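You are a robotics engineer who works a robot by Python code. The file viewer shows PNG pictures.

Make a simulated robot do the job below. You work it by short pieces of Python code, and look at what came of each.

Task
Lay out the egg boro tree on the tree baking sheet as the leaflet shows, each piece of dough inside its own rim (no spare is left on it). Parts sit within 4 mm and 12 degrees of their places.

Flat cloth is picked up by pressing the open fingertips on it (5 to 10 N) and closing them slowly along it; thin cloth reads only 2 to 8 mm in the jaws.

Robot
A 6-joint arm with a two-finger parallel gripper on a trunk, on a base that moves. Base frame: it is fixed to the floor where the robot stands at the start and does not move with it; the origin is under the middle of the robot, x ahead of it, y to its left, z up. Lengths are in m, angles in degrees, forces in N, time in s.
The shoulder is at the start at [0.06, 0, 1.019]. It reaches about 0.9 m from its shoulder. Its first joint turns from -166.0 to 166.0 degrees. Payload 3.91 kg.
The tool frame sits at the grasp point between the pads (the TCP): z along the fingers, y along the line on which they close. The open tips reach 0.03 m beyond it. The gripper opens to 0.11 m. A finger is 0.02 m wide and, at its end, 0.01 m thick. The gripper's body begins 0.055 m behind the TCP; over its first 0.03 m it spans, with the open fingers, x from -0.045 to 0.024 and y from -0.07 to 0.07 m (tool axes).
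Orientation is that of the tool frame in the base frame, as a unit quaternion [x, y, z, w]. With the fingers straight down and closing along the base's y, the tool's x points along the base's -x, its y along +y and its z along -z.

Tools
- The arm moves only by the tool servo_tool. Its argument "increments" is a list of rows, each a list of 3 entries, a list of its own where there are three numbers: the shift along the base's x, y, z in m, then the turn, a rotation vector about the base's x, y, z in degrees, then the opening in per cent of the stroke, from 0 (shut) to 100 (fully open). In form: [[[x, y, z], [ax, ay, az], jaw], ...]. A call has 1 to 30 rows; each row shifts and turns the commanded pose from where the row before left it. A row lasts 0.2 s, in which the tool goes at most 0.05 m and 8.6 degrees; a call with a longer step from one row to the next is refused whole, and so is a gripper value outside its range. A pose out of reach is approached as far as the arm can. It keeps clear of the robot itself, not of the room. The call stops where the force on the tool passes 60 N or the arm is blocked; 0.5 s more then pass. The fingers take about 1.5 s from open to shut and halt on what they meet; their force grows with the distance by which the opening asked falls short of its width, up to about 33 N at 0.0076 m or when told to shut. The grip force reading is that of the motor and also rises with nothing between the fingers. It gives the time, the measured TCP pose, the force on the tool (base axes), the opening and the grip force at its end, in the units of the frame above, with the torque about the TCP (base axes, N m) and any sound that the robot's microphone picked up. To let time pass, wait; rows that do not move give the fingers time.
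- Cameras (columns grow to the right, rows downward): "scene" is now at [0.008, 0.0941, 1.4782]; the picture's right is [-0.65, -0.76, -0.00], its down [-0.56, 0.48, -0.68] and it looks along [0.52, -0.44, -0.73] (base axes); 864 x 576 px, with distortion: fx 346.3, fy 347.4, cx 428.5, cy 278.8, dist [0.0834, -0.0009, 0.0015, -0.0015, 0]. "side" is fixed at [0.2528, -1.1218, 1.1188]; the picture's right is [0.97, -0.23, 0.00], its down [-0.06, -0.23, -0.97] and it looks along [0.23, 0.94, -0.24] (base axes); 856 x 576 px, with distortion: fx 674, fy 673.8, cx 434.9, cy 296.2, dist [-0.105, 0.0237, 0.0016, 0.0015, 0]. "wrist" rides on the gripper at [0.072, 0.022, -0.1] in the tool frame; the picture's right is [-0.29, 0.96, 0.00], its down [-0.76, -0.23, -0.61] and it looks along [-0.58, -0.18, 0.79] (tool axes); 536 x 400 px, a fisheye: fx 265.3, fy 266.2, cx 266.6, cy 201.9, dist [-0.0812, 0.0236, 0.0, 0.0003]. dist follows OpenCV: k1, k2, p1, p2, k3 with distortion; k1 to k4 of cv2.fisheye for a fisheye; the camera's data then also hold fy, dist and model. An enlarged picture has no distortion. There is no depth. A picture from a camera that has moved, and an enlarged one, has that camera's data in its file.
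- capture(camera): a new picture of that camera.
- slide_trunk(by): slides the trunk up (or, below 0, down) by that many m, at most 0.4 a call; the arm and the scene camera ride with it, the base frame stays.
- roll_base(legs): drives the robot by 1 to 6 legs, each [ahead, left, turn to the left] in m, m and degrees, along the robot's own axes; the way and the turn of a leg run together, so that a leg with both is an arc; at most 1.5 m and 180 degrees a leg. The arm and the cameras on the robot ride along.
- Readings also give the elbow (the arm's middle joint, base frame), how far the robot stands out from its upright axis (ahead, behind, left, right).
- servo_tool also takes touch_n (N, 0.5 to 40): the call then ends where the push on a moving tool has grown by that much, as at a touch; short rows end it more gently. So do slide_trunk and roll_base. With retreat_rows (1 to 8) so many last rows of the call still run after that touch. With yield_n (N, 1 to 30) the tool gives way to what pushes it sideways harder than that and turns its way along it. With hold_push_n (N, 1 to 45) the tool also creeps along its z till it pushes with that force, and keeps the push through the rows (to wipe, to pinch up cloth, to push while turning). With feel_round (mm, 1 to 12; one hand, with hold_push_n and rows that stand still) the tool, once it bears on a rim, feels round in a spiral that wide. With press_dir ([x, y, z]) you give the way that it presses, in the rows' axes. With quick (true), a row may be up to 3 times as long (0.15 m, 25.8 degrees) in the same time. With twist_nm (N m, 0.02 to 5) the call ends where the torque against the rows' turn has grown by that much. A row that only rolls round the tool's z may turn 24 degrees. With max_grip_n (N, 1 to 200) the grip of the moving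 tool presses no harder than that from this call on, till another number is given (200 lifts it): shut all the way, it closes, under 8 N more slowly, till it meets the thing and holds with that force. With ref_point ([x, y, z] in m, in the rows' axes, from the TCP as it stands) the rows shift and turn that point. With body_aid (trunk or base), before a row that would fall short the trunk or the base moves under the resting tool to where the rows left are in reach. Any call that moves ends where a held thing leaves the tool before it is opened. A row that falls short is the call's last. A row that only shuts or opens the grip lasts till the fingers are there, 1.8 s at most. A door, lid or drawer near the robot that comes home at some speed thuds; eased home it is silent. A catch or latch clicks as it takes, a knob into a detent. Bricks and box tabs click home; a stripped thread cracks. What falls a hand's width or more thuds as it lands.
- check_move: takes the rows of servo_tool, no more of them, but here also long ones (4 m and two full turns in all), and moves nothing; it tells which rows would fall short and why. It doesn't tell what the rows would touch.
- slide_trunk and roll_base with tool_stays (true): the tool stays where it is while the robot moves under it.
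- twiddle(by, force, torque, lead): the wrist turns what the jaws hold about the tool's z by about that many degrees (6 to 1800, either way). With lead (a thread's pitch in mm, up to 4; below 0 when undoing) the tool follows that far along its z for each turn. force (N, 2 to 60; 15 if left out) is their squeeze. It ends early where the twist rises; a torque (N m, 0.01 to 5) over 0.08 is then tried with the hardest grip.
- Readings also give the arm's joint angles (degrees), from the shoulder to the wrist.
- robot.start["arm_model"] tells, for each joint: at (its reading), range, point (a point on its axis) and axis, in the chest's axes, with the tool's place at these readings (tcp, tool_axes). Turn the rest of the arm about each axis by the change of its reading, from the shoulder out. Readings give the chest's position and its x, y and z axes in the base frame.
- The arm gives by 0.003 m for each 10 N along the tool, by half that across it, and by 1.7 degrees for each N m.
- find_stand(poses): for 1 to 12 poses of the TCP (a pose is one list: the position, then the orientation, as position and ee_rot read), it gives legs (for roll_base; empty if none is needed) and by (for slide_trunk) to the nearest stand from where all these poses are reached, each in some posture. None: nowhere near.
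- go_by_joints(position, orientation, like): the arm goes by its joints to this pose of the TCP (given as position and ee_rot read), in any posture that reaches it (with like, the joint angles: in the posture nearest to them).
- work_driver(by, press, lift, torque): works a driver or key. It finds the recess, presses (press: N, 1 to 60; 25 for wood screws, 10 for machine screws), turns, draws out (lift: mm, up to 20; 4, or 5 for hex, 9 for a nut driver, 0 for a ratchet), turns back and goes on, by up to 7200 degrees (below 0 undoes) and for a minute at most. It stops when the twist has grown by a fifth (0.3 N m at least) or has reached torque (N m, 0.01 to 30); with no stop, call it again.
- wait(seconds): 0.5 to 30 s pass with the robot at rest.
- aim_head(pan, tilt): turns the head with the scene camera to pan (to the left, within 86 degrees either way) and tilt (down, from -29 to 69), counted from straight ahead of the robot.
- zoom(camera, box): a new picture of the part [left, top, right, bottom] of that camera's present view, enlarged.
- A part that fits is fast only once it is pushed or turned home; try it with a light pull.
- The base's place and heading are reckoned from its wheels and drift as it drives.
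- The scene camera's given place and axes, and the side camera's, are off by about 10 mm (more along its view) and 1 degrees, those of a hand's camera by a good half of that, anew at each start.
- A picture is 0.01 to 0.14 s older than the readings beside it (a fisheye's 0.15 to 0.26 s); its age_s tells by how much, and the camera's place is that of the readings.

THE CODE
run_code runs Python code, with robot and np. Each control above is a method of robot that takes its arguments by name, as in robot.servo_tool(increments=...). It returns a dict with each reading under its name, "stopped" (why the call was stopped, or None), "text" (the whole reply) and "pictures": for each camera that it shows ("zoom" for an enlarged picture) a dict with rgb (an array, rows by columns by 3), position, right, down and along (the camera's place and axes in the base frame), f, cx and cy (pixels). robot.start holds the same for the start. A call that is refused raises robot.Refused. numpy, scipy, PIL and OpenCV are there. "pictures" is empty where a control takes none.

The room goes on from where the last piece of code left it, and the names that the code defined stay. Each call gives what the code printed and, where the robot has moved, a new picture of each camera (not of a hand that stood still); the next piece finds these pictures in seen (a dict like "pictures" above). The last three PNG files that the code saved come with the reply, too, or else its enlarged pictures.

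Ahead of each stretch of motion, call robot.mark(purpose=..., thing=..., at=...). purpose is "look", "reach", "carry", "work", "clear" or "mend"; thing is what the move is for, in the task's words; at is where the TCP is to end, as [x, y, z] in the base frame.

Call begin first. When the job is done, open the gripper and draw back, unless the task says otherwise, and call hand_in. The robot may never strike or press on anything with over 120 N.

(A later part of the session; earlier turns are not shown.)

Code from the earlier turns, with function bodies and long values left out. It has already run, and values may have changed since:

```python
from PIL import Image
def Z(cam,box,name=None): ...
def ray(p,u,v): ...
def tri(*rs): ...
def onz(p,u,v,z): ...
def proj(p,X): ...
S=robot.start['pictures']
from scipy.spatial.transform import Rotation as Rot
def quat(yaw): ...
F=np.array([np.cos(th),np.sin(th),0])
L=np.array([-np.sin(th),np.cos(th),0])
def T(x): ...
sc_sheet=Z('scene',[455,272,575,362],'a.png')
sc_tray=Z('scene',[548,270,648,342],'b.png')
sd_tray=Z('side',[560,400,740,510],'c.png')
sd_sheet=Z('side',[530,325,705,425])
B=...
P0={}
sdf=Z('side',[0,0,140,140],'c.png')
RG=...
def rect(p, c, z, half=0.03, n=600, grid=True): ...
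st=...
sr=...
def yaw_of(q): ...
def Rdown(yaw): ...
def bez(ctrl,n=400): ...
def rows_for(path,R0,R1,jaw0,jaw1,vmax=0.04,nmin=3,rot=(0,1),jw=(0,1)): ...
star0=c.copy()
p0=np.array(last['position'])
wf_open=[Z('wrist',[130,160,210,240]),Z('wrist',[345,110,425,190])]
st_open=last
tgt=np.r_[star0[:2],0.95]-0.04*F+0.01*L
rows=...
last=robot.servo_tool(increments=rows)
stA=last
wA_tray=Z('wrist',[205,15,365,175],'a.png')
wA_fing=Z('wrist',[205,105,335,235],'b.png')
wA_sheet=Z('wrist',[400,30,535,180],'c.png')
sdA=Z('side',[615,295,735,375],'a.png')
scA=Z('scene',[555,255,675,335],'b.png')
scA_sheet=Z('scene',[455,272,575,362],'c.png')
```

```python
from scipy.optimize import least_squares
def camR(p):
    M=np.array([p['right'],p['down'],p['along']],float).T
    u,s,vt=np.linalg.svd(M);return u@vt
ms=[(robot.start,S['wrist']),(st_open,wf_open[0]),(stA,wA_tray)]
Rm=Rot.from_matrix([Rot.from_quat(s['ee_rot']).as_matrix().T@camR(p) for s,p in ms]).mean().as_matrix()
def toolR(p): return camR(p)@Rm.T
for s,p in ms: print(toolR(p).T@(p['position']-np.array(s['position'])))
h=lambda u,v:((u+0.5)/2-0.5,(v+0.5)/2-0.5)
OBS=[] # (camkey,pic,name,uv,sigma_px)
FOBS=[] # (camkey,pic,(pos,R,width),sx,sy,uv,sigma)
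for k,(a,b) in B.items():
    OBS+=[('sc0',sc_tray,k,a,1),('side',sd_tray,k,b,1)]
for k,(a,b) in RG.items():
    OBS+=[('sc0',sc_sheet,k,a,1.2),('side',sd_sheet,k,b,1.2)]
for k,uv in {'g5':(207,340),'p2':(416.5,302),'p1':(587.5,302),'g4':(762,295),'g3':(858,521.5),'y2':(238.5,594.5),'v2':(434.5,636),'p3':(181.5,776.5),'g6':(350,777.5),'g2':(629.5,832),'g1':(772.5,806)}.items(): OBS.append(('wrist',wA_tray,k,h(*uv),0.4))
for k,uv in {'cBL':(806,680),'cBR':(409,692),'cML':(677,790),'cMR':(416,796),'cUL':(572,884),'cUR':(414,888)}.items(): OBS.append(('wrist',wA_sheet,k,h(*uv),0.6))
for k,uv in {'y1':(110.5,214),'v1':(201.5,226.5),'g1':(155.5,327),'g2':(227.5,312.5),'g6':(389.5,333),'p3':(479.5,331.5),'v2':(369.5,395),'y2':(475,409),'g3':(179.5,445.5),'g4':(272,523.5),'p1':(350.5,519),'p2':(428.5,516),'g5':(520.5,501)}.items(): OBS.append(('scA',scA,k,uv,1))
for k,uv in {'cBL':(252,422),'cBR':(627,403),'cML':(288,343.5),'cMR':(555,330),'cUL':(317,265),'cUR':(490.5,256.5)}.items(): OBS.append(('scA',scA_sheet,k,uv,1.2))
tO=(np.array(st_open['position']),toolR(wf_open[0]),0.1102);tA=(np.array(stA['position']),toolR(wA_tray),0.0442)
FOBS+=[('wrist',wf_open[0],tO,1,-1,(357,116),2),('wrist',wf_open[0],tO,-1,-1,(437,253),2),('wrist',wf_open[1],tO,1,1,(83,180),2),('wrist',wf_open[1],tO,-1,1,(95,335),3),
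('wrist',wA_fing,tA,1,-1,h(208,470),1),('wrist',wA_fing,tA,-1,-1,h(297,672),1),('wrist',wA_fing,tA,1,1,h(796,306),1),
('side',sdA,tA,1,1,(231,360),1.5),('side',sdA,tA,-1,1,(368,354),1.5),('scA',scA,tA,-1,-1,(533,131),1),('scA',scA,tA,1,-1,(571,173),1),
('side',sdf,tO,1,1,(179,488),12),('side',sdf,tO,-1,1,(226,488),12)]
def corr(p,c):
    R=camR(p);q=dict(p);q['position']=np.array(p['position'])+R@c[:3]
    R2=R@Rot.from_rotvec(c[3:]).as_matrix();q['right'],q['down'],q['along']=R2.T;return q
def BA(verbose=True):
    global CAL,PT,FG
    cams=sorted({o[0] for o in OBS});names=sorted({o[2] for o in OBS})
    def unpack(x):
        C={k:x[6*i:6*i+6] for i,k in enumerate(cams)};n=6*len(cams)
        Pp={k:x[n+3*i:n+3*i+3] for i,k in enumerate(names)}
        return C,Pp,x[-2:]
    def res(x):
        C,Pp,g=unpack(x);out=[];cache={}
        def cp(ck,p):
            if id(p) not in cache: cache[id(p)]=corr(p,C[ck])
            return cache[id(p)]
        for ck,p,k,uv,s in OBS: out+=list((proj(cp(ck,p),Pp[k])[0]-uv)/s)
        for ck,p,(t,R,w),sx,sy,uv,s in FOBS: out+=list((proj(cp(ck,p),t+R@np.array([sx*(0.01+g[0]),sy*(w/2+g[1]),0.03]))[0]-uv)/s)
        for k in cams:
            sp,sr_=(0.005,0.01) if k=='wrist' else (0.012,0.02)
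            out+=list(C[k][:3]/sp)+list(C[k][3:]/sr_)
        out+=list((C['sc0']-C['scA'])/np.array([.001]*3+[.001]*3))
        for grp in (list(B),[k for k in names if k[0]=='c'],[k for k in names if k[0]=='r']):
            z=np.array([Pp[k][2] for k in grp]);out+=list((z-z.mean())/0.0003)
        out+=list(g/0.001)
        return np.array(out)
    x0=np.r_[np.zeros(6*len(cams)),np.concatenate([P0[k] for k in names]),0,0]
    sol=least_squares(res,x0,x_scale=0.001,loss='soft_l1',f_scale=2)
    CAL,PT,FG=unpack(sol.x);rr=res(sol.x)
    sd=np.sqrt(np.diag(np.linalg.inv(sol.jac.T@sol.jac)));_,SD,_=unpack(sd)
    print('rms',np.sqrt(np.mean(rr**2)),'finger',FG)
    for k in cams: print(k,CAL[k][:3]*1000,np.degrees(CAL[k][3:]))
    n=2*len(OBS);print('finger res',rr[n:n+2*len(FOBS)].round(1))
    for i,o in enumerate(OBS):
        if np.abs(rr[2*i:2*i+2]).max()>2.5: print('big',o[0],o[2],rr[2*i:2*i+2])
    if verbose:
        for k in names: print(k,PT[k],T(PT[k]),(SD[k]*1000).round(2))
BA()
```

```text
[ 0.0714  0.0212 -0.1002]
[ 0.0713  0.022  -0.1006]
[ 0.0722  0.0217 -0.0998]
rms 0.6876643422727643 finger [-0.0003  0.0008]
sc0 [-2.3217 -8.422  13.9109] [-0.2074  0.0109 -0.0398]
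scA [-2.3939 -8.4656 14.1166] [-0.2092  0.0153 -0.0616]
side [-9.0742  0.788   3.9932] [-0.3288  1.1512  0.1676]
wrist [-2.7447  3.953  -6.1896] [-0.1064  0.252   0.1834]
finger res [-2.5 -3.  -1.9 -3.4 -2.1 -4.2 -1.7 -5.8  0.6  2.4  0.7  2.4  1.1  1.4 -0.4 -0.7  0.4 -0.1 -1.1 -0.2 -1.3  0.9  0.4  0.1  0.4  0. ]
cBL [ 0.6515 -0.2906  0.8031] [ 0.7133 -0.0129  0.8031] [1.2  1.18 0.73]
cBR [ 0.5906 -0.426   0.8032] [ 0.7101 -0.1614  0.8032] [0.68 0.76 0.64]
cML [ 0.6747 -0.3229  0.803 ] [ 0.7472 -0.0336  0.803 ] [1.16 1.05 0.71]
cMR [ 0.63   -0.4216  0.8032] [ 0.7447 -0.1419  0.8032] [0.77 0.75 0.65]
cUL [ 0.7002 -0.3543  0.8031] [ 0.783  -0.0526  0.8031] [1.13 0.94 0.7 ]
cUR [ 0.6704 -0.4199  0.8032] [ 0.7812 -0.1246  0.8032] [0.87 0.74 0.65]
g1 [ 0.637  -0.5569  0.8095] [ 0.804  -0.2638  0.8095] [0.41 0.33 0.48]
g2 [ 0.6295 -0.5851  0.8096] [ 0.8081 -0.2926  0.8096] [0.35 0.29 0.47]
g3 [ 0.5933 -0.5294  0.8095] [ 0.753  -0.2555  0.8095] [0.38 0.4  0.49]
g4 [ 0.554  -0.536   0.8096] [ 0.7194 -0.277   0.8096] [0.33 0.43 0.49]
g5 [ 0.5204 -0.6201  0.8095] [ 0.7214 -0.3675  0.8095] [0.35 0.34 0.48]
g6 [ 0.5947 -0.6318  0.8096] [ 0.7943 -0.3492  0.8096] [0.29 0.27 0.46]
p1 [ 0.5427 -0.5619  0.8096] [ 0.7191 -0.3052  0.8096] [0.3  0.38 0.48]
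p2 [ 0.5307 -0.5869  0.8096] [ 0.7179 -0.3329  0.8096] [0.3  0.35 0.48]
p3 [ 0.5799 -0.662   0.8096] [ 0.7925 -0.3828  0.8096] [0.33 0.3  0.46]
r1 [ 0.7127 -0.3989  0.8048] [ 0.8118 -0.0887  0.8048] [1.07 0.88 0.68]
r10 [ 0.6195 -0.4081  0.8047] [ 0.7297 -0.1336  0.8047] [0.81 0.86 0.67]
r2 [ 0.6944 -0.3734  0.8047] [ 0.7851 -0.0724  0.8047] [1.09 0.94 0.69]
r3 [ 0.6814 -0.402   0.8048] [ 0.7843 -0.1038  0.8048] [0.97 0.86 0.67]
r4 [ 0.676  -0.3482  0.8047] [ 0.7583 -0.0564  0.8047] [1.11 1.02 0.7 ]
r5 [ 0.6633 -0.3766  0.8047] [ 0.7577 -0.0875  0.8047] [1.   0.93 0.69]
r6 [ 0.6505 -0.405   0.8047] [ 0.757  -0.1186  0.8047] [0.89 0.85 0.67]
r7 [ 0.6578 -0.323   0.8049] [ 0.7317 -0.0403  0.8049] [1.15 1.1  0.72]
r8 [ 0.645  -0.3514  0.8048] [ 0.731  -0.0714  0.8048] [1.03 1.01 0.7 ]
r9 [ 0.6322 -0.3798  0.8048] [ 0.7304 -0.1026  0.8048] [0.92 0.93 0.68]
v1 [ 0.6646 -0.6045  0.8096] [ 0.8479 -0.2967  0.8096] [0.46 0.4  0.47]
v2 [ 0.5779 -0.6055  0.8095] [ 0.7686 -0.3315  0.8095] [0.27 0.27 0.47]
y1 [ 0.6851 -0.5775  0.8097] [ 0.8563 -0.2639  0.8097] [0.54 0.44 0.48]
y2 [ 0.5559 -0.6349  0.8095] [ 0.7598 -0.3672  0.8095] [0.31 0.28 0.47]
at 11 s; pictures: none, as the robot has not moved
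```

```python
mnt=np.array([0.0718,0.0218,-0.1001])
def toolpose(p): R=toolR(p);return np.array(p['position'])-R@mnt,R
tO2=(*toolpose(wf_open[0]),0.1102);tA2=(*toolpose(wA_tray),0.0442)
FOBS=[(a,b,tO2 if t is tO else tA2,*r_) for a,b,t,*r_ in FOBS]
BA()
W=lambda p:corr(p,CAL['wrist']);SDc=lambda p:corr(p,CAL['side'])
zt=np.mean([PT[k][2] for k in B])-0.008;zm=np.mean([PT[k][2] for k in PT if k[0]=='c'])
print('tray',zt,'mat',zm)
ws={'s0':(473,531),'s1':(362,459),'s2':(401,331),'s3':(554,336),'s4':(588,464)}
sp={}
for k in ws:
    x,e=tri(ray(W(wA_fing),*h(*ws[k])),ray(SDc(sd_tray),*st[k][1]),ray(corr(sc_tray,CAL['sc0']),*st[k][0]));print(k,x,np.round(np.array(e)*1000,2))
    sp[k]=onz(W(wA_fing),*h(*ws[k]),zt+0.011)
cs=np.mean(list(sp.values()),0);print('star',cs,T(cs))
for k in sp:
    d=T(sp[k]-cs);print(np.degrees(np.arctan2(d[1],d[0])),np.linalg.norm(d[:2]))
print('wall',T(onz(W(wA_fing),*h(300,877),0.80)),T(onz(W(wA_fing),*h(900,867),0.80)))
o,d1=ray(W(wA_fing),*h(348,123));o,d2=ray(W(wA_fing),*h(477,123));print('dia',np.arccos(d1@d2)*np.linalg.norm(PT['g6']-o))
```

```text
rms 0.36747518631363535 finger [-0.0003  0.0007]
sc0 [-0.6405 -6.5152 14.3703] [-0.1856 -0.0603 -0.178 ]
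scA [-0.7044 -6.5446 14.5625] [-0.1859 -0.0562 -0.1976]
side [-7.1919  1.3446  4.001 ] [-0.314   0.9711  0.1659]
wrist [-2.9108  4.0281 -5.8996] [0.0069 0.3258 0.0269]
finger res [-0.9  0.1 -0.7 -0.3 -0.  -0.  -0.5 -3.2  0.3  0.2  0.   0.5 -0.2  0.2 -0.4 -0.7  0.4 -0.  -0.9 -0.1 -1.2  1.   0.8 -0.2  0.8 -0.2]
cBL [ 0.6502 -0.2907  0.803 ] [ 0.7121 -0.0135  0.803 ] [0.84 1.12 0.72]
cBR [ 0.5897 -0.4261  0.8031] [ 0.7093 -0.1618  0.8031] [0.51 0.69 0.63]
cML [ 0.6734 -0.3229  0.8029] [ 0.746  -0.0341  0.8029] [0.83 1.01 0.7 ]
cMR [ 0.6291 -0.4216  0.8031] [ 0.7438 -0.1423  0.8031] [0.58 0.71 0.64]
cUL [ 0.6989 -0.3542  0.8029] [ 0.7818 -0.053   0.8029] [0.84 0.92 0.69]
cUR [ 0.6694 -0.4199  0.803 ] [ 0.7802 -0.1249  0.803 ] [0.66 0.72 0.64]
g1 [ 0.6364 -0.5568  0.8094] [ 0.8034 -0.2639  0.8094] [0.36 0.32 0.47]
g2 [ 0.6291 -0.5849  0.8094] [ 0.8076 -0.2927  0.8094] [0.33 0.28 0.46]
g3 [ 0.5927 -0.5294  0.8094] [ 0.7524 -0.2558  0.8094] [0.32 0.36 0.48]
g4 [ 0.5535 -0.5361  0.8094] [ 0.7189 -0.2773  0.8094] [0.29 0.35 0.48]
g5 [ 0.5202 -0.6203  0.8094] [ 0.7212 -0.3677  0.8094] [0.32 0.25 0.46]
g6 [ 0.5944 -0.6317  0.8094] [ 0.794  -0.3493  0.8094] [0.28 0.25 0.45]
p1 [ 0.5422 -0.562   0.8094] [ 0.7187 -0.3055  0.8094] [0.28 0.3  0.47]
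p2 [ 0.5304 -0.5871  0.8094] [ 0.7176 -0.3331  0.8094] [0.29 0.27 0.47]
p3 [ 0.5797 -0.6619  0.8094] [ 0.7923 -0.3828  0.8094] [0.3  0.28 0.45]
r1 [ 0.7115 -0.3987  0.8046] [ 0.8107 -0.089   0.8046] [0.84 0.87 0.67]
r10 [ 0.6185 -0.4082  0.8046] [ 0.7288 -0.1341  0.8046] [0.62 0.81 0.65]
r2 [ 0.6932 -0.3733  0.8046] [ 0.784  -0.0728  0.8046] [0.83 0.92 0.68]
r3 [ 0.6803 -0.4019  0.8046] [ 0.7832 -0.1041  0.8046] [0.75 0.84 0.66]
r4 [ 0.6748 -0.3482  0.8046] [ 0.7572 -0.0569  0.8046] [0.83 0.98 0.69]
r5 [ 0.6622 -0.3766  0.8046] [ 0.7567 -0.0879  0.8046] [0.75 0.9  0.68]
r6 [ 0.6494 -0.405   0.8046] [ 0.756  -0.119   0.8046] [0.68 0.82 0.66]
r7 [ 0.6565 -0.3231  0.8047] [ 0.7306 -0.0409  0.8047] [0.83 1.05 0.71]
r8 [ 0.6438 -0.3515  0.8047] [ 0.73   -0.072   0.8047] [0.76 0.97 0.69]
r9 [ 0.6311 -0.3799  0.8046] [ 0.7294 -0.103   0.8046] [0.69 0.89 0.67]
v1 [ 0.6641 -0.6043  0.8094] [ 0.8474 -0.2967  0.8094] [0.44 0.38 0.46]
v2 [ 0.5776 -0.6055  0.8094] [ 0.7682 -0.3317  0.8094] [0.26 0.24 0.45]
y1 [ 0.6845 -0.5773  0.8095] [ 0.8557 -0.2639  0.8095] [0.5  0.42 0.47]
y2 [ 0.5557 -0.6349  0.8094] [ 0.7596 -0.3673  0.8094] [0.28 0.24 0.45]
tray 0.8013905817641667 mat 0.8029869694161736
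s0 [ 0.647  -0.649   0.8133] [0.11 0.31 0.38]
s1 [ 0.6304 -0.6577  0.8137] [0.2  0.45 0.55]
s2 [ 0.6162 -0.6444  0.8132] [0.41 0.72 0.32]
s3 [ 0.6254 -0.627   0.8127] [0.55 0.25 0.33]
s4 [ 0.6444 -0.6302  0.8127] [0.5  0.36 0.82]
star [ 0.6334 -0.6419  0.8124] [ 0.8338 -0.3434  0.8124]
-4.164809981211769 0.01601380075063581
-74.96530720939218 0.016141444255994567
-147.343936135601 0.016654791967568482
139.043212640676 0.016487115880228196
67.07659146287584 0.016211940867451875
wall [ 0.9209 -0.3769  0.8   ] [ 0.9235 -0.2777  0.8   ]
dia 0.015833289063119697
at 11 s; pictures: none, as the robot has not moved
```

```python
def now():
    p=robot.capture(camera='wrist')['pictures']['wrist'];t,R=toolpose(p);return t,Rot.from_matrix(R)
def show(r):
    print({k:r.get(k) for k in ('stopped','clock','position','ft_force','gripper_width','gripper_force','trunk travel left (down, up)')})
    for l in r['text'].splitlines():
        if 'sound' in l.lower() or 'hear' in l.lower(): print(l)
def tilt(R): return (R*Rdown(yaw_of(R.as_quat())).inv()).as_rotvec(degrees=True)
def ydir(yaw): return np.array([-np.sin(np.radians(yaw)),np.cos(np.radians(yaw)),0])
t,R=now();print(t,yaw_of(R.as_quat()),tilt(R))
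yawS=-9.1
gS=np.array([0.6330,-0.6417,0])-0.0015*ydir(yawS)
tgt=gS+[0,0,0.857]
rows=rows_for(bez([t,tgt+[0,0,0.055],tgt]),R,Rdown(yawS),0.044,0.044,vmax=0.03)
robot.mark(purpose='reach',thing='star of dough',at=[float(gS[0]),float(gS[1]),0.836])
last=robot.servo_tool(increments=rows);show(last)
t,R=now();print(tgt,t,yaw_of(R.as_quat()),tilt(R))
wB_f=Z('wrist',[205,95,335,225]);wB_t=Z('wrist',[170,0,400,170])
for n,p in zip('ab',(wB_f,wB_t)): Image.fromarray(p['rgb']).resize((1072,1072),Image.BICUBIC).save(n+'.png')
sdB=Z('side',[645,405,765,490],'c.png')
```

```text
[ 0.592  -0.6168  0.9493] -8.593376693218778 [ 0.0416 -0.2753 -0.0002]
{'stopped': None, 'clock': 12.6, 'position': [0.6331, -0.6426, 0.8582], 'ft_force': [-0.6, -0.1, 0.3], 'gripper_width': 0.0442, 'gripper_force': 0.1, 'trunk travel left (down, up)': [-0.579, 0.011]}
[ 0.6328 -0.6432  0.857 ] [ 0.6337 -0.6449  0.8573] -8.939699015113591 [-0.0916  0.1392 -0.0001]
at 13 s; pictures: scene, wrist, side, a.png, b.png, c.png
```

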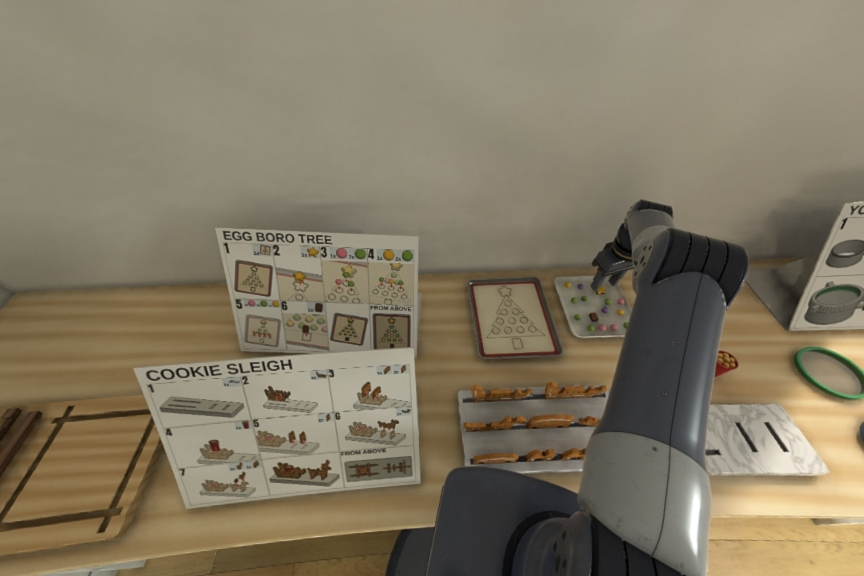

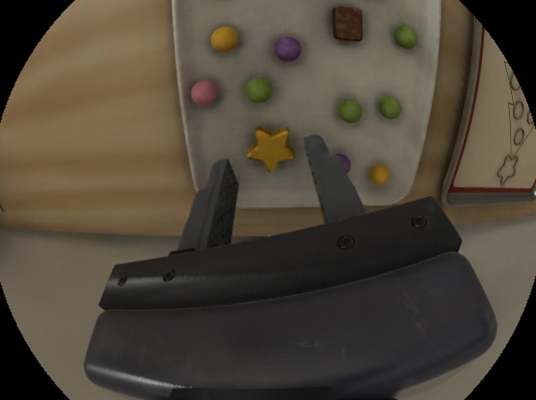

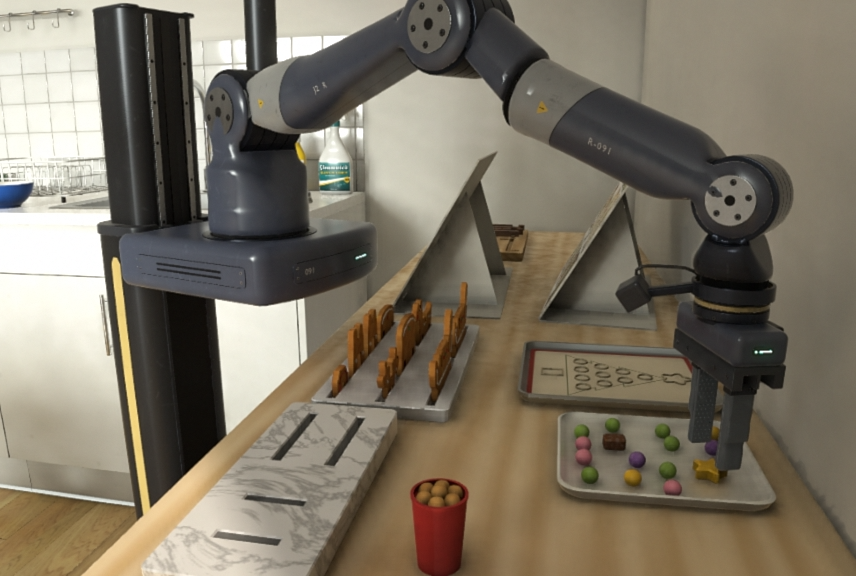

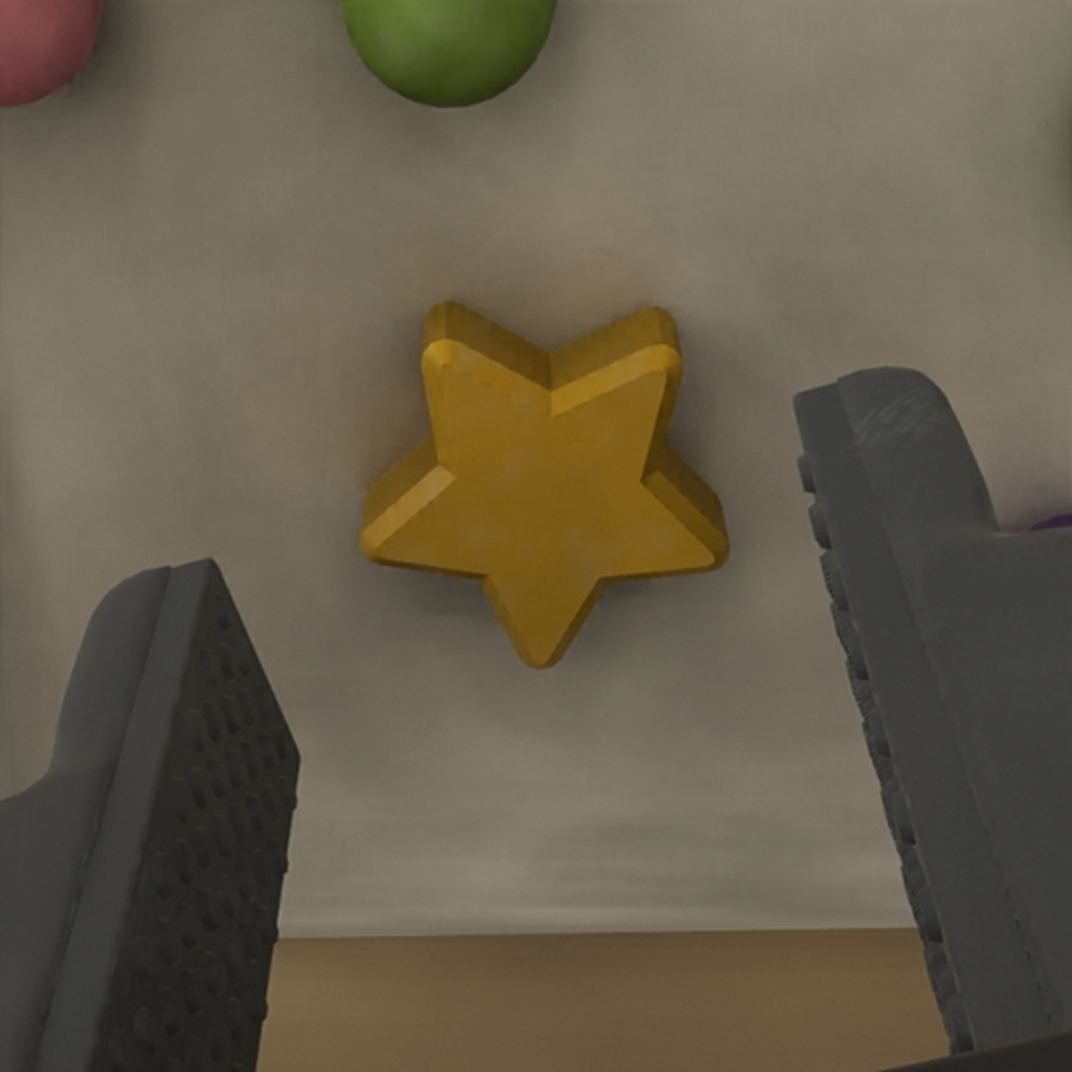

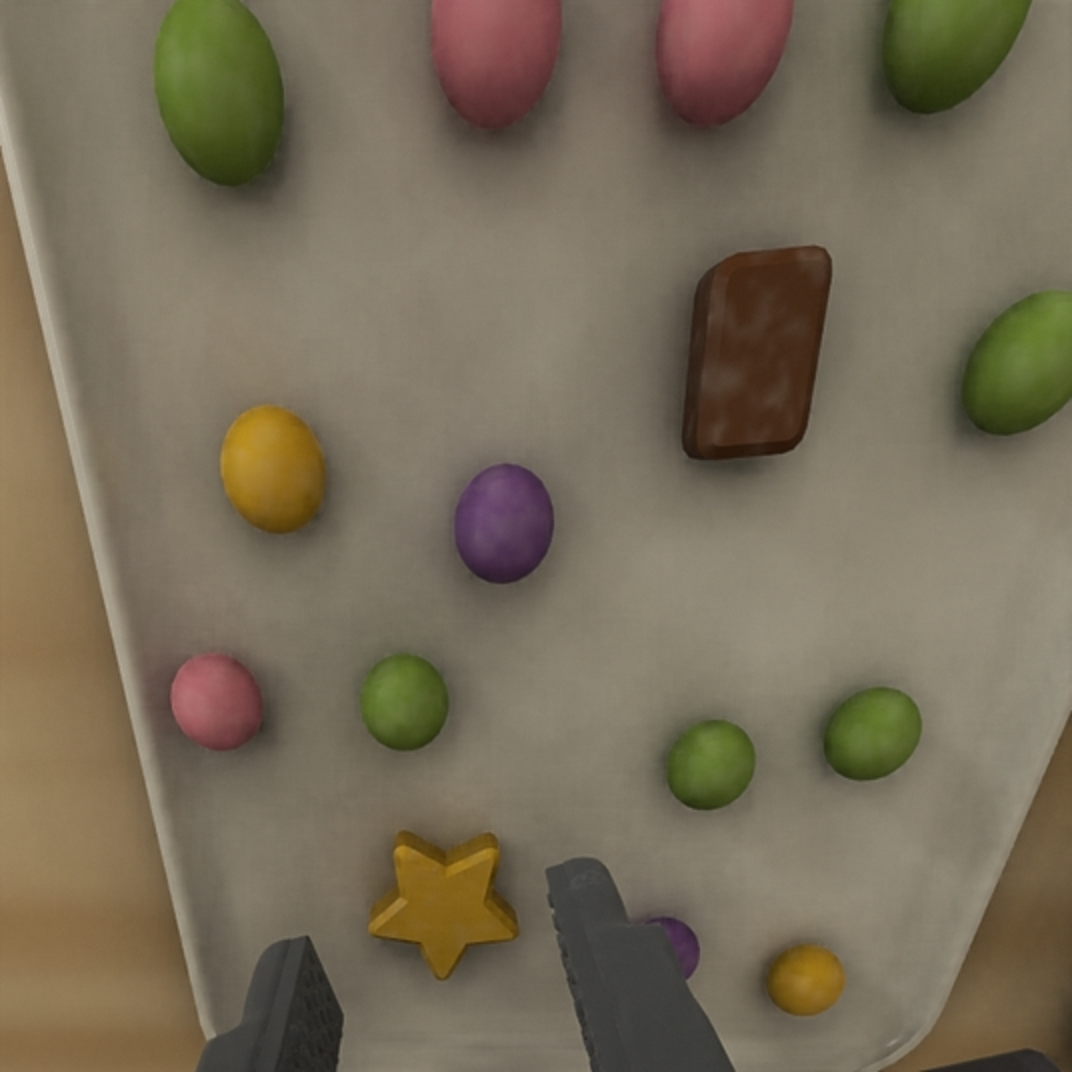

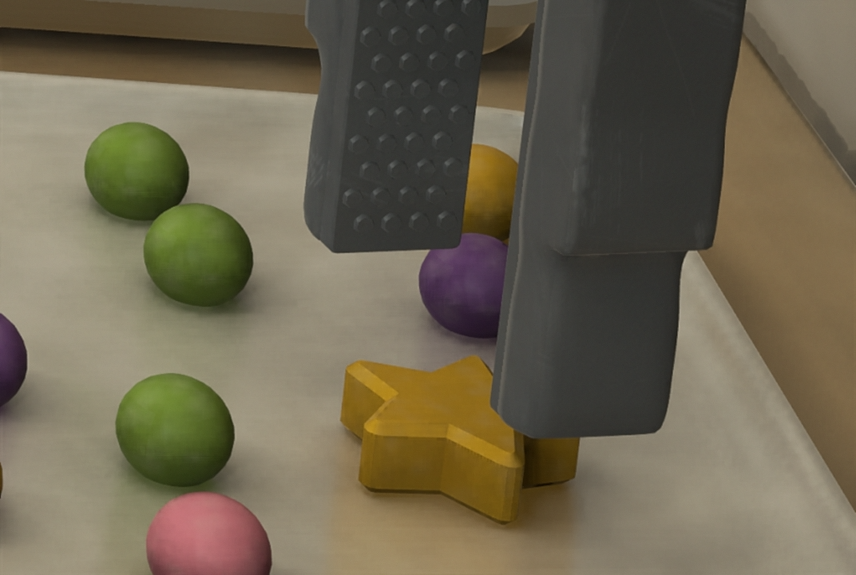

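```python
rr=robot.capture(camera='wrist');print(rr['text'])
for p in (wB_f,wB_t,rr['pictures']['wrist'],seen['wrist'],last['pictures'].get('wrist',seen['wrist'])):
    t,R=toolpose(p);print(t,tilt(Rot.from_matrix(R)),yaw_of(Rot.from_matrix(R).as_quat()))
print(last['text'])
ob={'y2':(273,469),'v2':(504,523.5),'p3':(217,701.5),'g6':(404.5,702.5),'g2':(711,764.5),'g1':(872.5,733.5),'y1':(806,980)}
for k,uv in ob.items(): print(k,(onz(W(wB_t),*h(*uv),PT[k][2])-PT[k])*1000)
t,R=toolpose(wB_t)
print(proj(SDc(sdB),[t+R@np.array([sx*(0.01+FG[0]),0.0221+FG[1],0.03]) for sx in (1,-1)]))
```

```text
taken
[ 0.6337 -0.6449  0.8573] [-0.0916  0.1392 -0.0001] -8.939699015113591
[ 0.6337 -0.6449  0.8573] [-0.0916  0.1392 -0.0001] -8.939699015113591
[ 0.6337 -0.6449  0.8573] [-0.0916  0.1392 -0.0001] -8.939699015113591
[ 0.6337 -0.6449  0.8573] [-0.0916  0.1392 -0.0001] -8.939699015113591
[ 0.6337 -0.6449  0.8573] [-0.0916  0.1392 -0.0001] -8.939699015113591
clock: 12.6
position: [0.6331, -0.6426, 0.8582]
ee_rot: [0.079, 0.997, 0.0, -0.001]
ft_force: [-0.6, -0.1, 0.3]
torque: [0.0, 0.0, -0.01]
gripper_width: 0.0442
gripper_force: 0.1
joint angles: [10.9, 82.1, 0.0, 30.1, -0.1, 67.8, -44.4]
elbow: [0.455, -0.3987, 1.2191]
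joints allow a turn about the tool's z of: [210.0, -120.0]
trunk travel left (down, up): [-0.579, 0.011]
robot x, y, heading: [0.197, -0.0788, -42.4]
stands out: [0.757, 0.296, 0.296, 0.296]
chest position: [0.1977, -0.0759, 1.1381]
chest axes: [[0.7368, -0.6761, -0.0014], [0.6761, 0.7368, -0.0001], [0.0011, -0.0008, 1.0]]
head pan, tilt: [15.0, 51.9]
y2 [ 0.8276 -1.4902  0.    ]
v2 [ 0.7828 -1.6059  0.    ]
p3 [ 0.85  -1.427  0.   ]
g6 [ 0.8783 -1.5469  0.    ]
g2 [ 0.7728 -1.518   0.    ]
g1 [ 0.7693 -1.609   0.    ]
y1 [ 0.9226 -1.5043  0.    ]
[[344.8184 253.6576]
 [472.0797 248.2776]]
at 13 s; pictures: none, as the robot has not moved
```

```python
STATES={}  # name -> dict(t,R prior mean; nominal camera-derived pose)
def add_state(name,read,wp):
    t,R=toolpose(wp)
    STATES[name]=dict(t=(t+np.array(read['position']))/2,R=Rot.from_matrix([R,Rot.from_quat(read['ee_rot']).as_matrix()]).mean().as_matrix())
add_state('O',st_open,wf_open[0]);add_state('A',stA,wA_tray);add_state('B',last,wB_t)
PS={id(wf_open[0]):'O',id(wf_open[1]):'O',id(sdf):'O',id(wA_tray):'A',id(wA_fing):'A',id(wA_sheet):'A',id(sdA):'A',id(scA):'A',id(wB_t):'B',id(wB_f):'B',id(sdB):'B'}
for k,uv in ob.items(): OBS.append(('wrist',wB_t,k,h(*uv),0.4))
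FOBS+=[('side',sdB,(0,0,0.0442),1,1,(332,253),1.5),('side',sdB,(0,0,0.0442),-1,1,(460,247),1.5)]
REL=[('A','B',tgt-toolpose(wA_tray)[0],0.0004)]
cmd=tgt.copy();cmd_yaw=yawS
def wcam(p,t,R,c=None):
    c=CAL['wrist'] if c is None else c
    Rc=R@Rm;q=dict(p);q['position']=t+R@mnt+Rc@c[:3]
    q['right'],q['down'],q['along']=(Rc@Rot.from_rotvec(c[3:]).as_matrix()).T;return q
def BA(verbose=True):
    global CAL,PT,FG,POSE,zt,zm
    cams=sorted({o[0] for o in OBS});names=sorted({o[2] for o in OBS});sts=list(STATES)
    def unpack(x):
        C={k:x[6*i:6*i+6] for i,k in enumerate(cams)};n=6*len(cams)
        D={k:x[n+6*i:n+6*i+6] for i,k in enumerate(sts)};n+=6*len(sts)
        Pp={k:x[n+3*i:n+3*i+3] for i,k in enumerate(names)}
        return C,D,Pp,x[-2:]
    def poses(D): return {k:(STATES[k]['t']+D[k][:3],Rot.from_rotvec(D[k][3:]).as_matrix()@STATES[k]['R']) for k in sts}
    def res(x):
        C,D,Pp,g=unpack(x);out=[];cache={};Q=poses(D)
        def cp(ck,p):
            if id(p) not in cache: cache[id(p)]=wcam(p,*Q[PS[id(p)]],C[ck]) if ck=='wrist' else corr(p,C[ck])
            return cache[id(p)]
        for ck,p,k,uv,s in OBS: out+=list((proj(cp(ck,p),Pp[k])[0]-uv)/s)
        for ck,p,(_,_,w),sx,sy,uv,s in FOBS:
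            t,R=Q[PS[id(p)]];out+=list((proj(cp(ck,p),t+R@np.array([sx*(0.01+g[0]),sy*(w/2+g[1]),0.03]))[0]-uv)/s)
        for k in cams:
            sp,sr_=(0.005,0.01) if k=='wrist' else (0.012,0.02)
            out+=list(C[k][:3]/sp)+list(C[k][3:]/sr_)
        for k in sts: out+=list(D[k][:3]/0.0005)+list(D[k][3:]/0.002)
        for a,b,d,s in REL: out+=list((Q[b][0]-Q[a][0]-d)/s)
        out+=list((C['sc0']-C['scA'])/np.array([.0015]*3+[.003]*3))
        for grp in (list(B),[k for k in names if k[0]=='c'],[k for k in names if k[0]=='r']):
            z=np.array([Pp[k][2] for k in grp]);out+=list((z-z.mean())/0.00015)
        out+=list(g/0.001)
        return np.array(out)
    x0=np.r_[np.concatenate([CAL.get(k,np.zeros(6)) for k in cams]),np.zeros(6*len(sts)),np.concatenate([PT.get(k,P0.get(k)) for k in names]),FG]
    sol=least_squares(res,x0,x_scale=0.001,loss='soft_l1',f_scale=2,max_nfev=15)
    CAL,D,PT,FG=unpack(sol.x);rr=res(sol.x);POSE=poses(D)
    sd=np.sqrt(np.diag(np.linalg.inv(sol.jac.T@sol.jac)));_,_,SD,_=unpack(sd)
    print('rms',np.sqrt(np.mean(rr**2)),'finger',FG)
    for k in cams: print(k,CAL[k][:3]*1000,np.degrees(CAL[k][3:]))
    for k in sts: R=Rot.from_matrix(POSE[k][1]);print(k,POSE[k][0],tilt(R),yaw_of(R.as_quat()))
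    n=2*len(OBS);print('finger res',rr[n:n+2*len(FOBS)].round(1))
    for i,o in enumerate(OBS):
        if np.abs(rr[2*i:2*i+2]).max()>2.5: print('big',o[0],o[2],rr[2*i:2*i+2])
    zt=np.mean([PT[k][2] for k in B])-0.008;zm=np.mean([PT[k][2] for k in PT if k[0]=='c']);print('tray',zt,'mat',zm)
    if verbose:
        for k in names: print(k,PT[k],T(PT[k]),(SD[k]*1000).round(2))
BA()
ws={'s0':(540,668),'s1':(364,551),'s2':(427,346),'s3':(677,351),'s4':(726,561)}
t,R=POSE['B'];q=wcam(wB_f,t,R)
sp={k:onz(q,*h(*ws[k]),zt+0.0108) for k in ws}
for k in sp: print(k,R.T@(sp[k]-t)*1000)
cs=np.mean(list(sp.values()),0);print('star',cs,R.T@(cs-t)*1000)
print('bottom s2',tri(ray(q,*h(432,306)),ray(SDc(sdB),361,481)),'top s2',tri(ray(q,*h(427,346)),ray(SDc(sdB),364,429)))
```

```text
rms 0.3730615201804779 finger [-0.0003  0.0007]
sc0 [-0.5405 -7.3794 14.4754] [-0.1726 -0.0594 -0.119 ]
scA [-0.873  -7.3999 14.9214] [-0.1818 -0.0373 -0.1591]
side [-7.2589  1.0519  4.122 ] [-0.2984  1.0185  0.1603]
wrist [-2.8056  4.2057 -5.9506] [0.0551 0.2871 0.0313]
O [-0.0013 -0.4426  1.1585] [ 0.0677 -0.0717 -0.    ] -42.551275817025
A [ 0.5924 -0.617   0.9497] [ 0.0622 -0.3248 -0.0003] -8.616073801764877
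B [ 0.6333 -0.6435  0.8575] [-0.0227  0.1285 -0.    ] -8.97608968990462
finger res [-0.8  0.  -0.6 -0.4 -0.  -0.3 -0.5 -3.3  0.2  0.  -0.1  0.3 -0.1 -0.1 -0.3 -0.3  0.5  0.3 -0.9 -0.1 -1.2  1.   0.5  0.   0.5 -0.   0.9 -0.9  0.2
 -0.5]
tray 0.8019142789863981 mat 0.8036082644679423
cBL [ 0.6508 -0.2909  0.8036] [ 0.7127 -0.0135  0.8036] [0.92 1.01 0.58]
cBR [ 0.5903 -0.4262  0.8036] [ 0.7099 -0.1617  0.8036] [0.62 0.71 0.56]
cML [ 0.674  -0.3232  0.8036] [ 0.7467 -0.0342  0.8036] [0.89 0.92 0.57]
cMR [ 0.6296 -0.4218  0.8036] [ 0.7444 -0.1423  0.8036] [0.66 0.71 0.56]
cUL [ 0.6995 -0.3545  0.8036] [ 0.7824 -0.053   0.8036] [0.87 0.85 0.57]
cUR [ 0.6699 -0.4201  0.8036] [ 0.7808 -0.1249  0.8036] [0.71 0.71 0.56]
g1 [ 0.6368 -0.557   0.8099] [ 0.8039 -0.2639  0.8099] [0.45 0.44 0.46]
g2 [ 0.6294 -0.5851  0.8099] [ 0.808  -0.2926  0.8099] [0.42 0.41 0.46]
g3 [ 0.5932 -0.5295  0.8099] [ 0.7529 -0.2557  0.8099] [0.45 0.48 0.46]
g4 [ 0.5539 -0.5362  0.8099] [ 0.7194 -0.2772  0.8099] [0.43 0.5  0.46]
g5 [ 0.5206 -0.6203  0.8099] [ 0.7216 -0.3676  0.8099] [0.43 0.45 0.46]
g6 [ 0.5948 -0.6318  0.8099] [ 0.7944 -0.3492  0.8099] [0.4  0.4  0.45]
p1 [ 0.5427 -0.5621  0.8099] [ 0.7191 -0.3054  0.8099] [0.42 0.47 0.46]
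p2 [ 0.5308 -0.5871  0.8099] [ 0.718  -0.333   0.8099] [0.42 0.46 0.46]
p3 [ 0.5801 -0.662   0.8099] [ 0.7926 -0.3827  0.8099] [0.42 0.41 0.45]
r1 [ 0.7121 -0.399   0.8052] [ 0.8113 -0.089   0.8052] [0.84 0.84 0.57]
r10 [ 0.619  -0.4084  0.8052] [ 0.7294 -0.134   0.8052] [0.7  0.81 0.57]
r2 [ 0.6938 -0.3736  0.8052] [ 0.7846 -0.0728  0.8052] [0.85 0.88 0.57]
r3 [ 0.6808 -0.4021  0.8052] [ 0.7838 -0.1042  0.8052] [0.78 0.82 0.57]
r4 [ 0.6754 -0.3485  0.8052] [ 0.7578 -0.0569  0.8052] [0.87 0.92 0.57]
r5 [ 0.6627 -0.3768  0.8052] [ 0.7573 -0.0879  0.8052] [0.81 0.87 0.57]
r6 [ 0.65   -0.4052  0.8052] [ 0.7566 -0.119   0.8052] [0.74 0.81 0.57]
r7 [ 0.6572 -0.3233  0.8053] [ 0.7313 -0.0408  0.8053] [0.9  0.98 0.58]
r8 [ 0.6444 -0.3517  0.8052] [ 0.7306 -0.0719  0.8052] [0.83 0.92 0.57]
r9 [ 0.6317 -0.3801  0.8052] [ 0.73   -0.103   0.8052] [0.77 0.86 0.57]
v1 [ 0.6645 -0.6044  0.8099] [ 0.8478 -0.2967  0.8099] [0.49 0.47 0.46]
v2 [ 0.578  -0.6056  0.8099] [ 0.7687 -0.3316  0.8099] [0.4  0.41 0.46]
y1 [ 0.6849 -0.5775  0.81  ] [ 0.8561 -0.2639  0.81  ] [0.51 0.46 0.46]
y2 [ 0.5561 -0.635   0.8099] [ 0.76   -0.3672  0.8099] [0.41 0.41 0.45]
s0 [-15.8891  -3.591   44.7347]
s1 [ -0.3909 -14.7579  44.7763]
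s2 [15.3709 -3.929  44.8022]
s3 [ 9.1758 15.0976 44.7748]
s4 [-10.3058  14.6476  44.7332]
star [ 0.6338 -0.6421  0.8127] [-0.4078  1.4934 44.7642]
bottom s2 (array([ 0.6168, -0.6445,  0.8057]), [np.float64(0.00017514956880380884), np.float64(0.00017514956880376682)]) top s2 (array([ 0.6165, -0.6446,  0.8139]), [np.float64(0.0004232336657300941), np.float64(0.0004232336657299749)])
at 13 s; pictures: none, as the robot has not moved
```

```python
qs=[tri(ray(corr(sc_sheet,CAL['sc0']),*a),ray(SDc(sd_sheet),*b))[0] for a,b in sr.values()]
rimS=np.mean(qs,0);print('star rim',rimS,T(rimS))
cmd=POSE['B'][0].copy();cmdR=Rot.from_matrix(POSE['B'][1]);jaw=0.044
def go(ctrl,yaw,j1=None,vmax=0.04,nmin=3,rot=(0,1),jw=(0,1),extra=[],pre=[],path=None,**kw):
    global cmd,cmdR,jaw,last
    j1=jaw if j1 is None else j1
    if path is None: path=bez([cmd]+list(ctrl))
    rows=rows_for(path,cmdR,Rdown(yaw),jaw,j1,vmax,nmin,rot,jw)
    last=robot.servo_tool(increments=pre+rows+extra,**kw);show(last)
    cmd=path[-1].copy();cmdR=Rdown(yaw);jaw=j1
    if last['stopped']: print(last['text']);raise RuntimeError('stopped')
def grip(w,n=1,**kw):
    global jaw,last
    last=robot.servo_tool(increments=[[[0,0,0],[0,0,0],w/0.11*100]]*n,**kw);jaw=w;show(last)
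g=cmd+0.0005*np.array([np.cos(np.radians(-9)),np.sin(np.radians(-9)),0]);g[2]=zt+0.0345
go([g],-9.0,vmax=0.008)
grip(0,max_grip_n=4)
w1=Z('wrist',[205,95,335,225]);Image.fromarray(w1['rgb']).resize((1072,1072),Image.BICUBIC).save('a.png')
s1=Z('side',[645,405,765,490],'b.png')
```

```text
star rim [ 0.7474 -0.4156  0.8048] [ 0.8504 -0.0905  0.8048]
{'stopped': None, 'clock': 13.9, 'position': [0.6342, -0.6443, 0.8367], 'ft_force': [0.6, 0.3, -0.6], 'gripper_width': 0.0442, 'gripper_force': 0.1, 'trunk travel left (down, up)': [-0.579, 0.011]}
{'stopped': None, 'clock': 15.5, 'position': [0.6329, -0.6444, 0.838], 'ft_force': [0.0, -0.9, 1.4], 'gripper_width': 0.0313, 'gripper_force': 3.7, 'trunk travel left (down, up)': [-0.579, 0.011]}
at 16 s; pictures: scene, wrist, side, a.png, b.png
```

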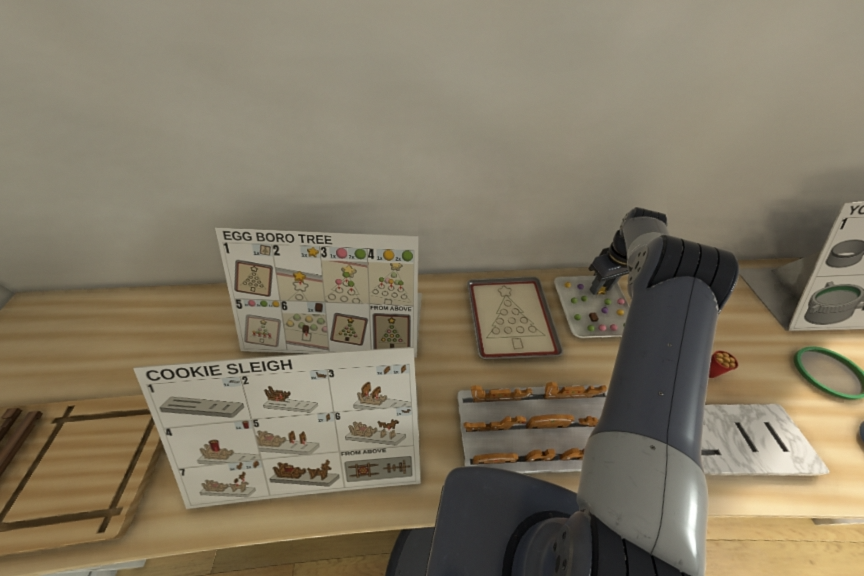

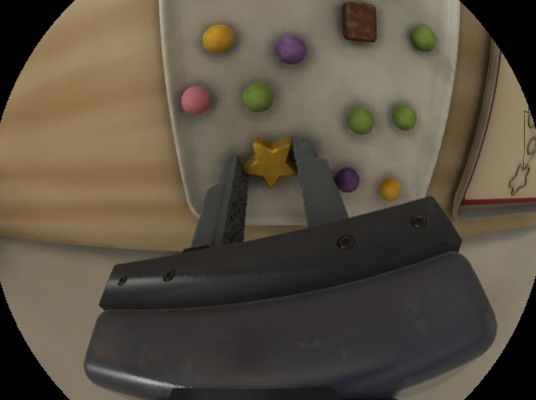

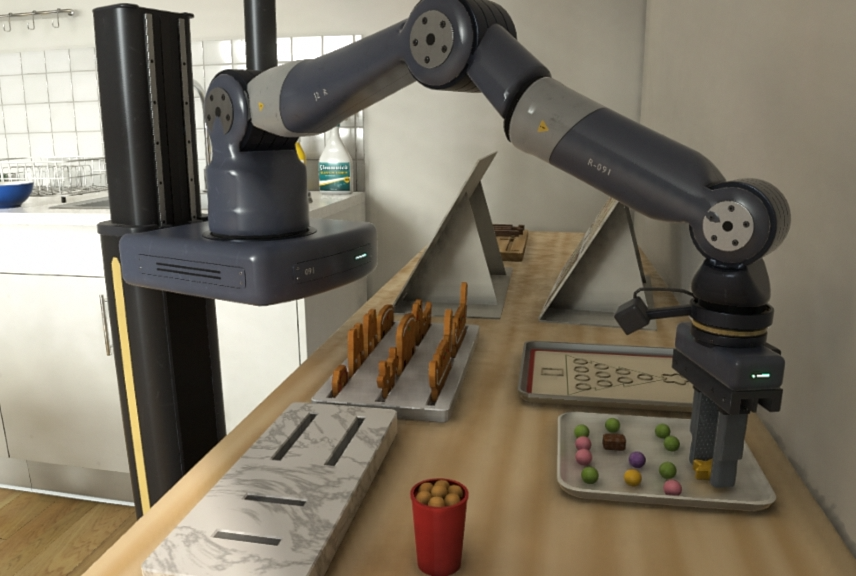

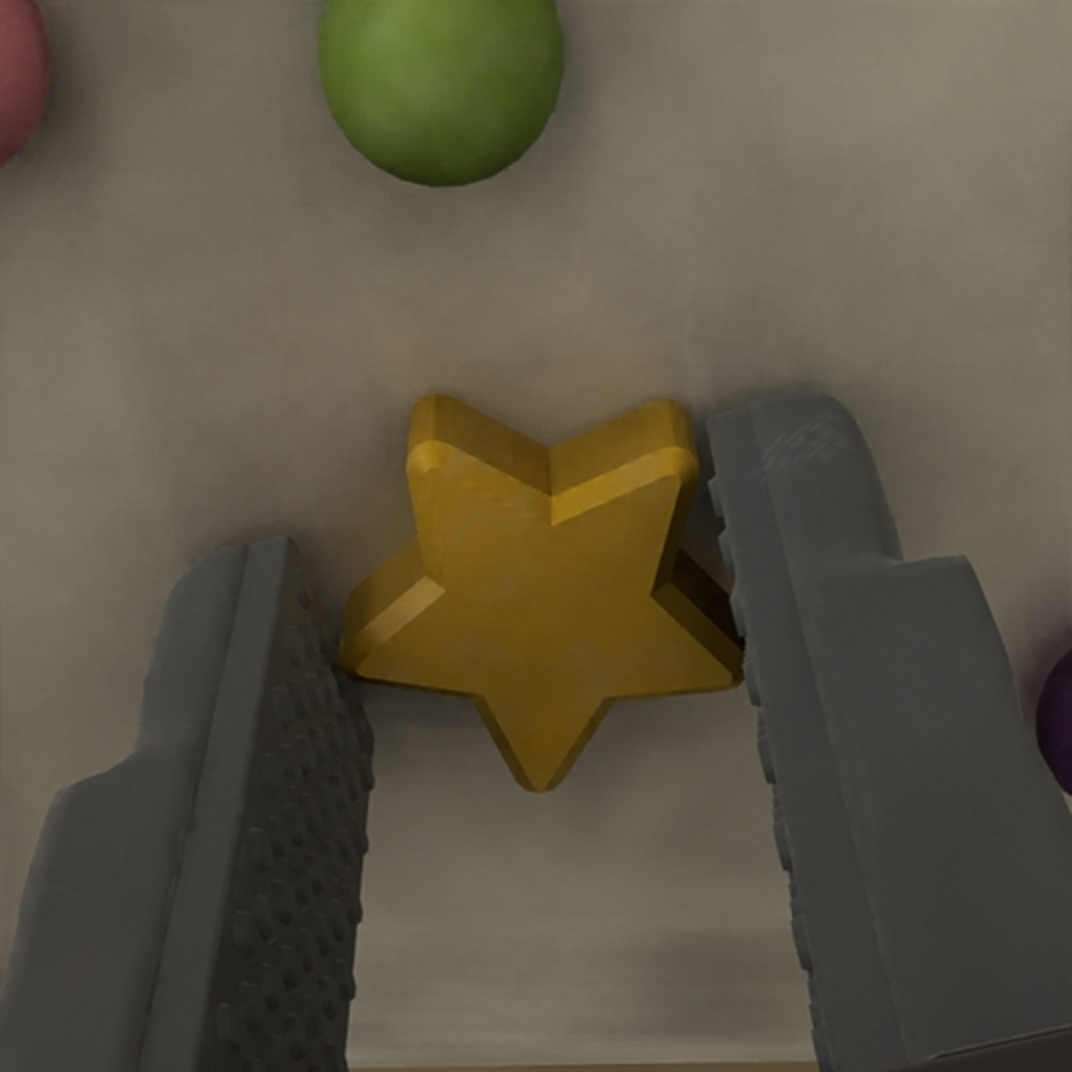

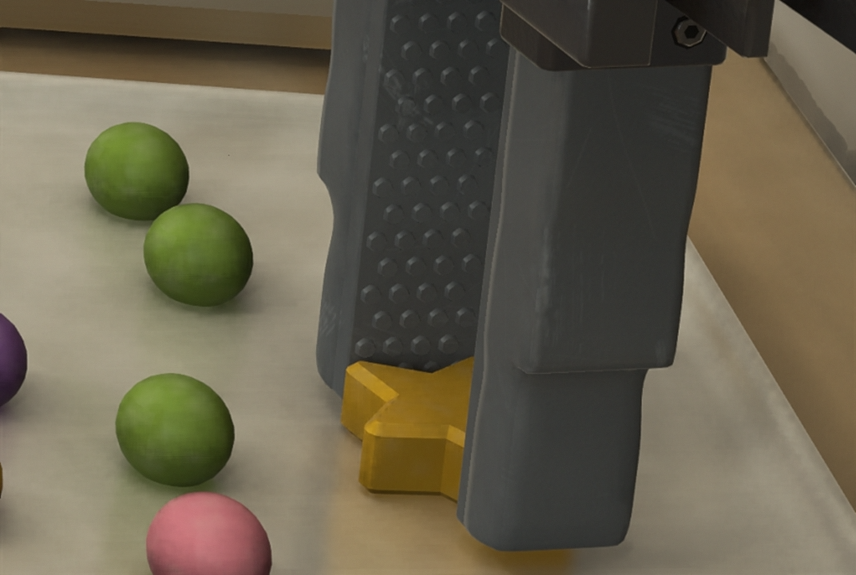

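```python
def gate(a,b,top):
    A=np.r_[a[:2],top];Bq=np.r_[b[:2],top];return bez([a,A,A,Bq,Bq,b])
yawP=-6.1
pl=np.r_[rimS[:2],zm+0.0345]-0.0015*ydir(yawP)
robot.mark(purpose='carry',thing='star of dough to its rim',at=pl.tolist())
prev=cmd.copy()
go(None,yawP,path=gate(cmd,pl+[0,0,0.018],0.90),vmax=0.036)
stC=last
wC_f=Z('wrist',[205,95,335,225]);wC_s=Z('wrist',[170,0,380,150])
for n,p in zip('ab',(wC_f,wC_s)): Image.fromarray(p['rgb']).resize((1072,1072),Image.BICUBIC).save(n+'.png')
sdC=Z('side',[610,320,730,400],'c.png');print(cmd,toolpose(wC_f)[0])
```

```text
{'stopped': None, 'clock': 18.3, 'position': [0.7475, -0.4174, 0.8558], 'ft_force': [-0.1, 0.5, 0.0], 'gripper_width': 0.0313, 'gripper_force': 3.9, 'trunk travel left (down, up)': [-0.579, 0.011]}
[ 0.7472 -0.4171  0.8561] [ 0.7479 -0.4172  0.8572]
at 18 s; pictures: scene, wrist, side, a.png, b.png, c.png
```

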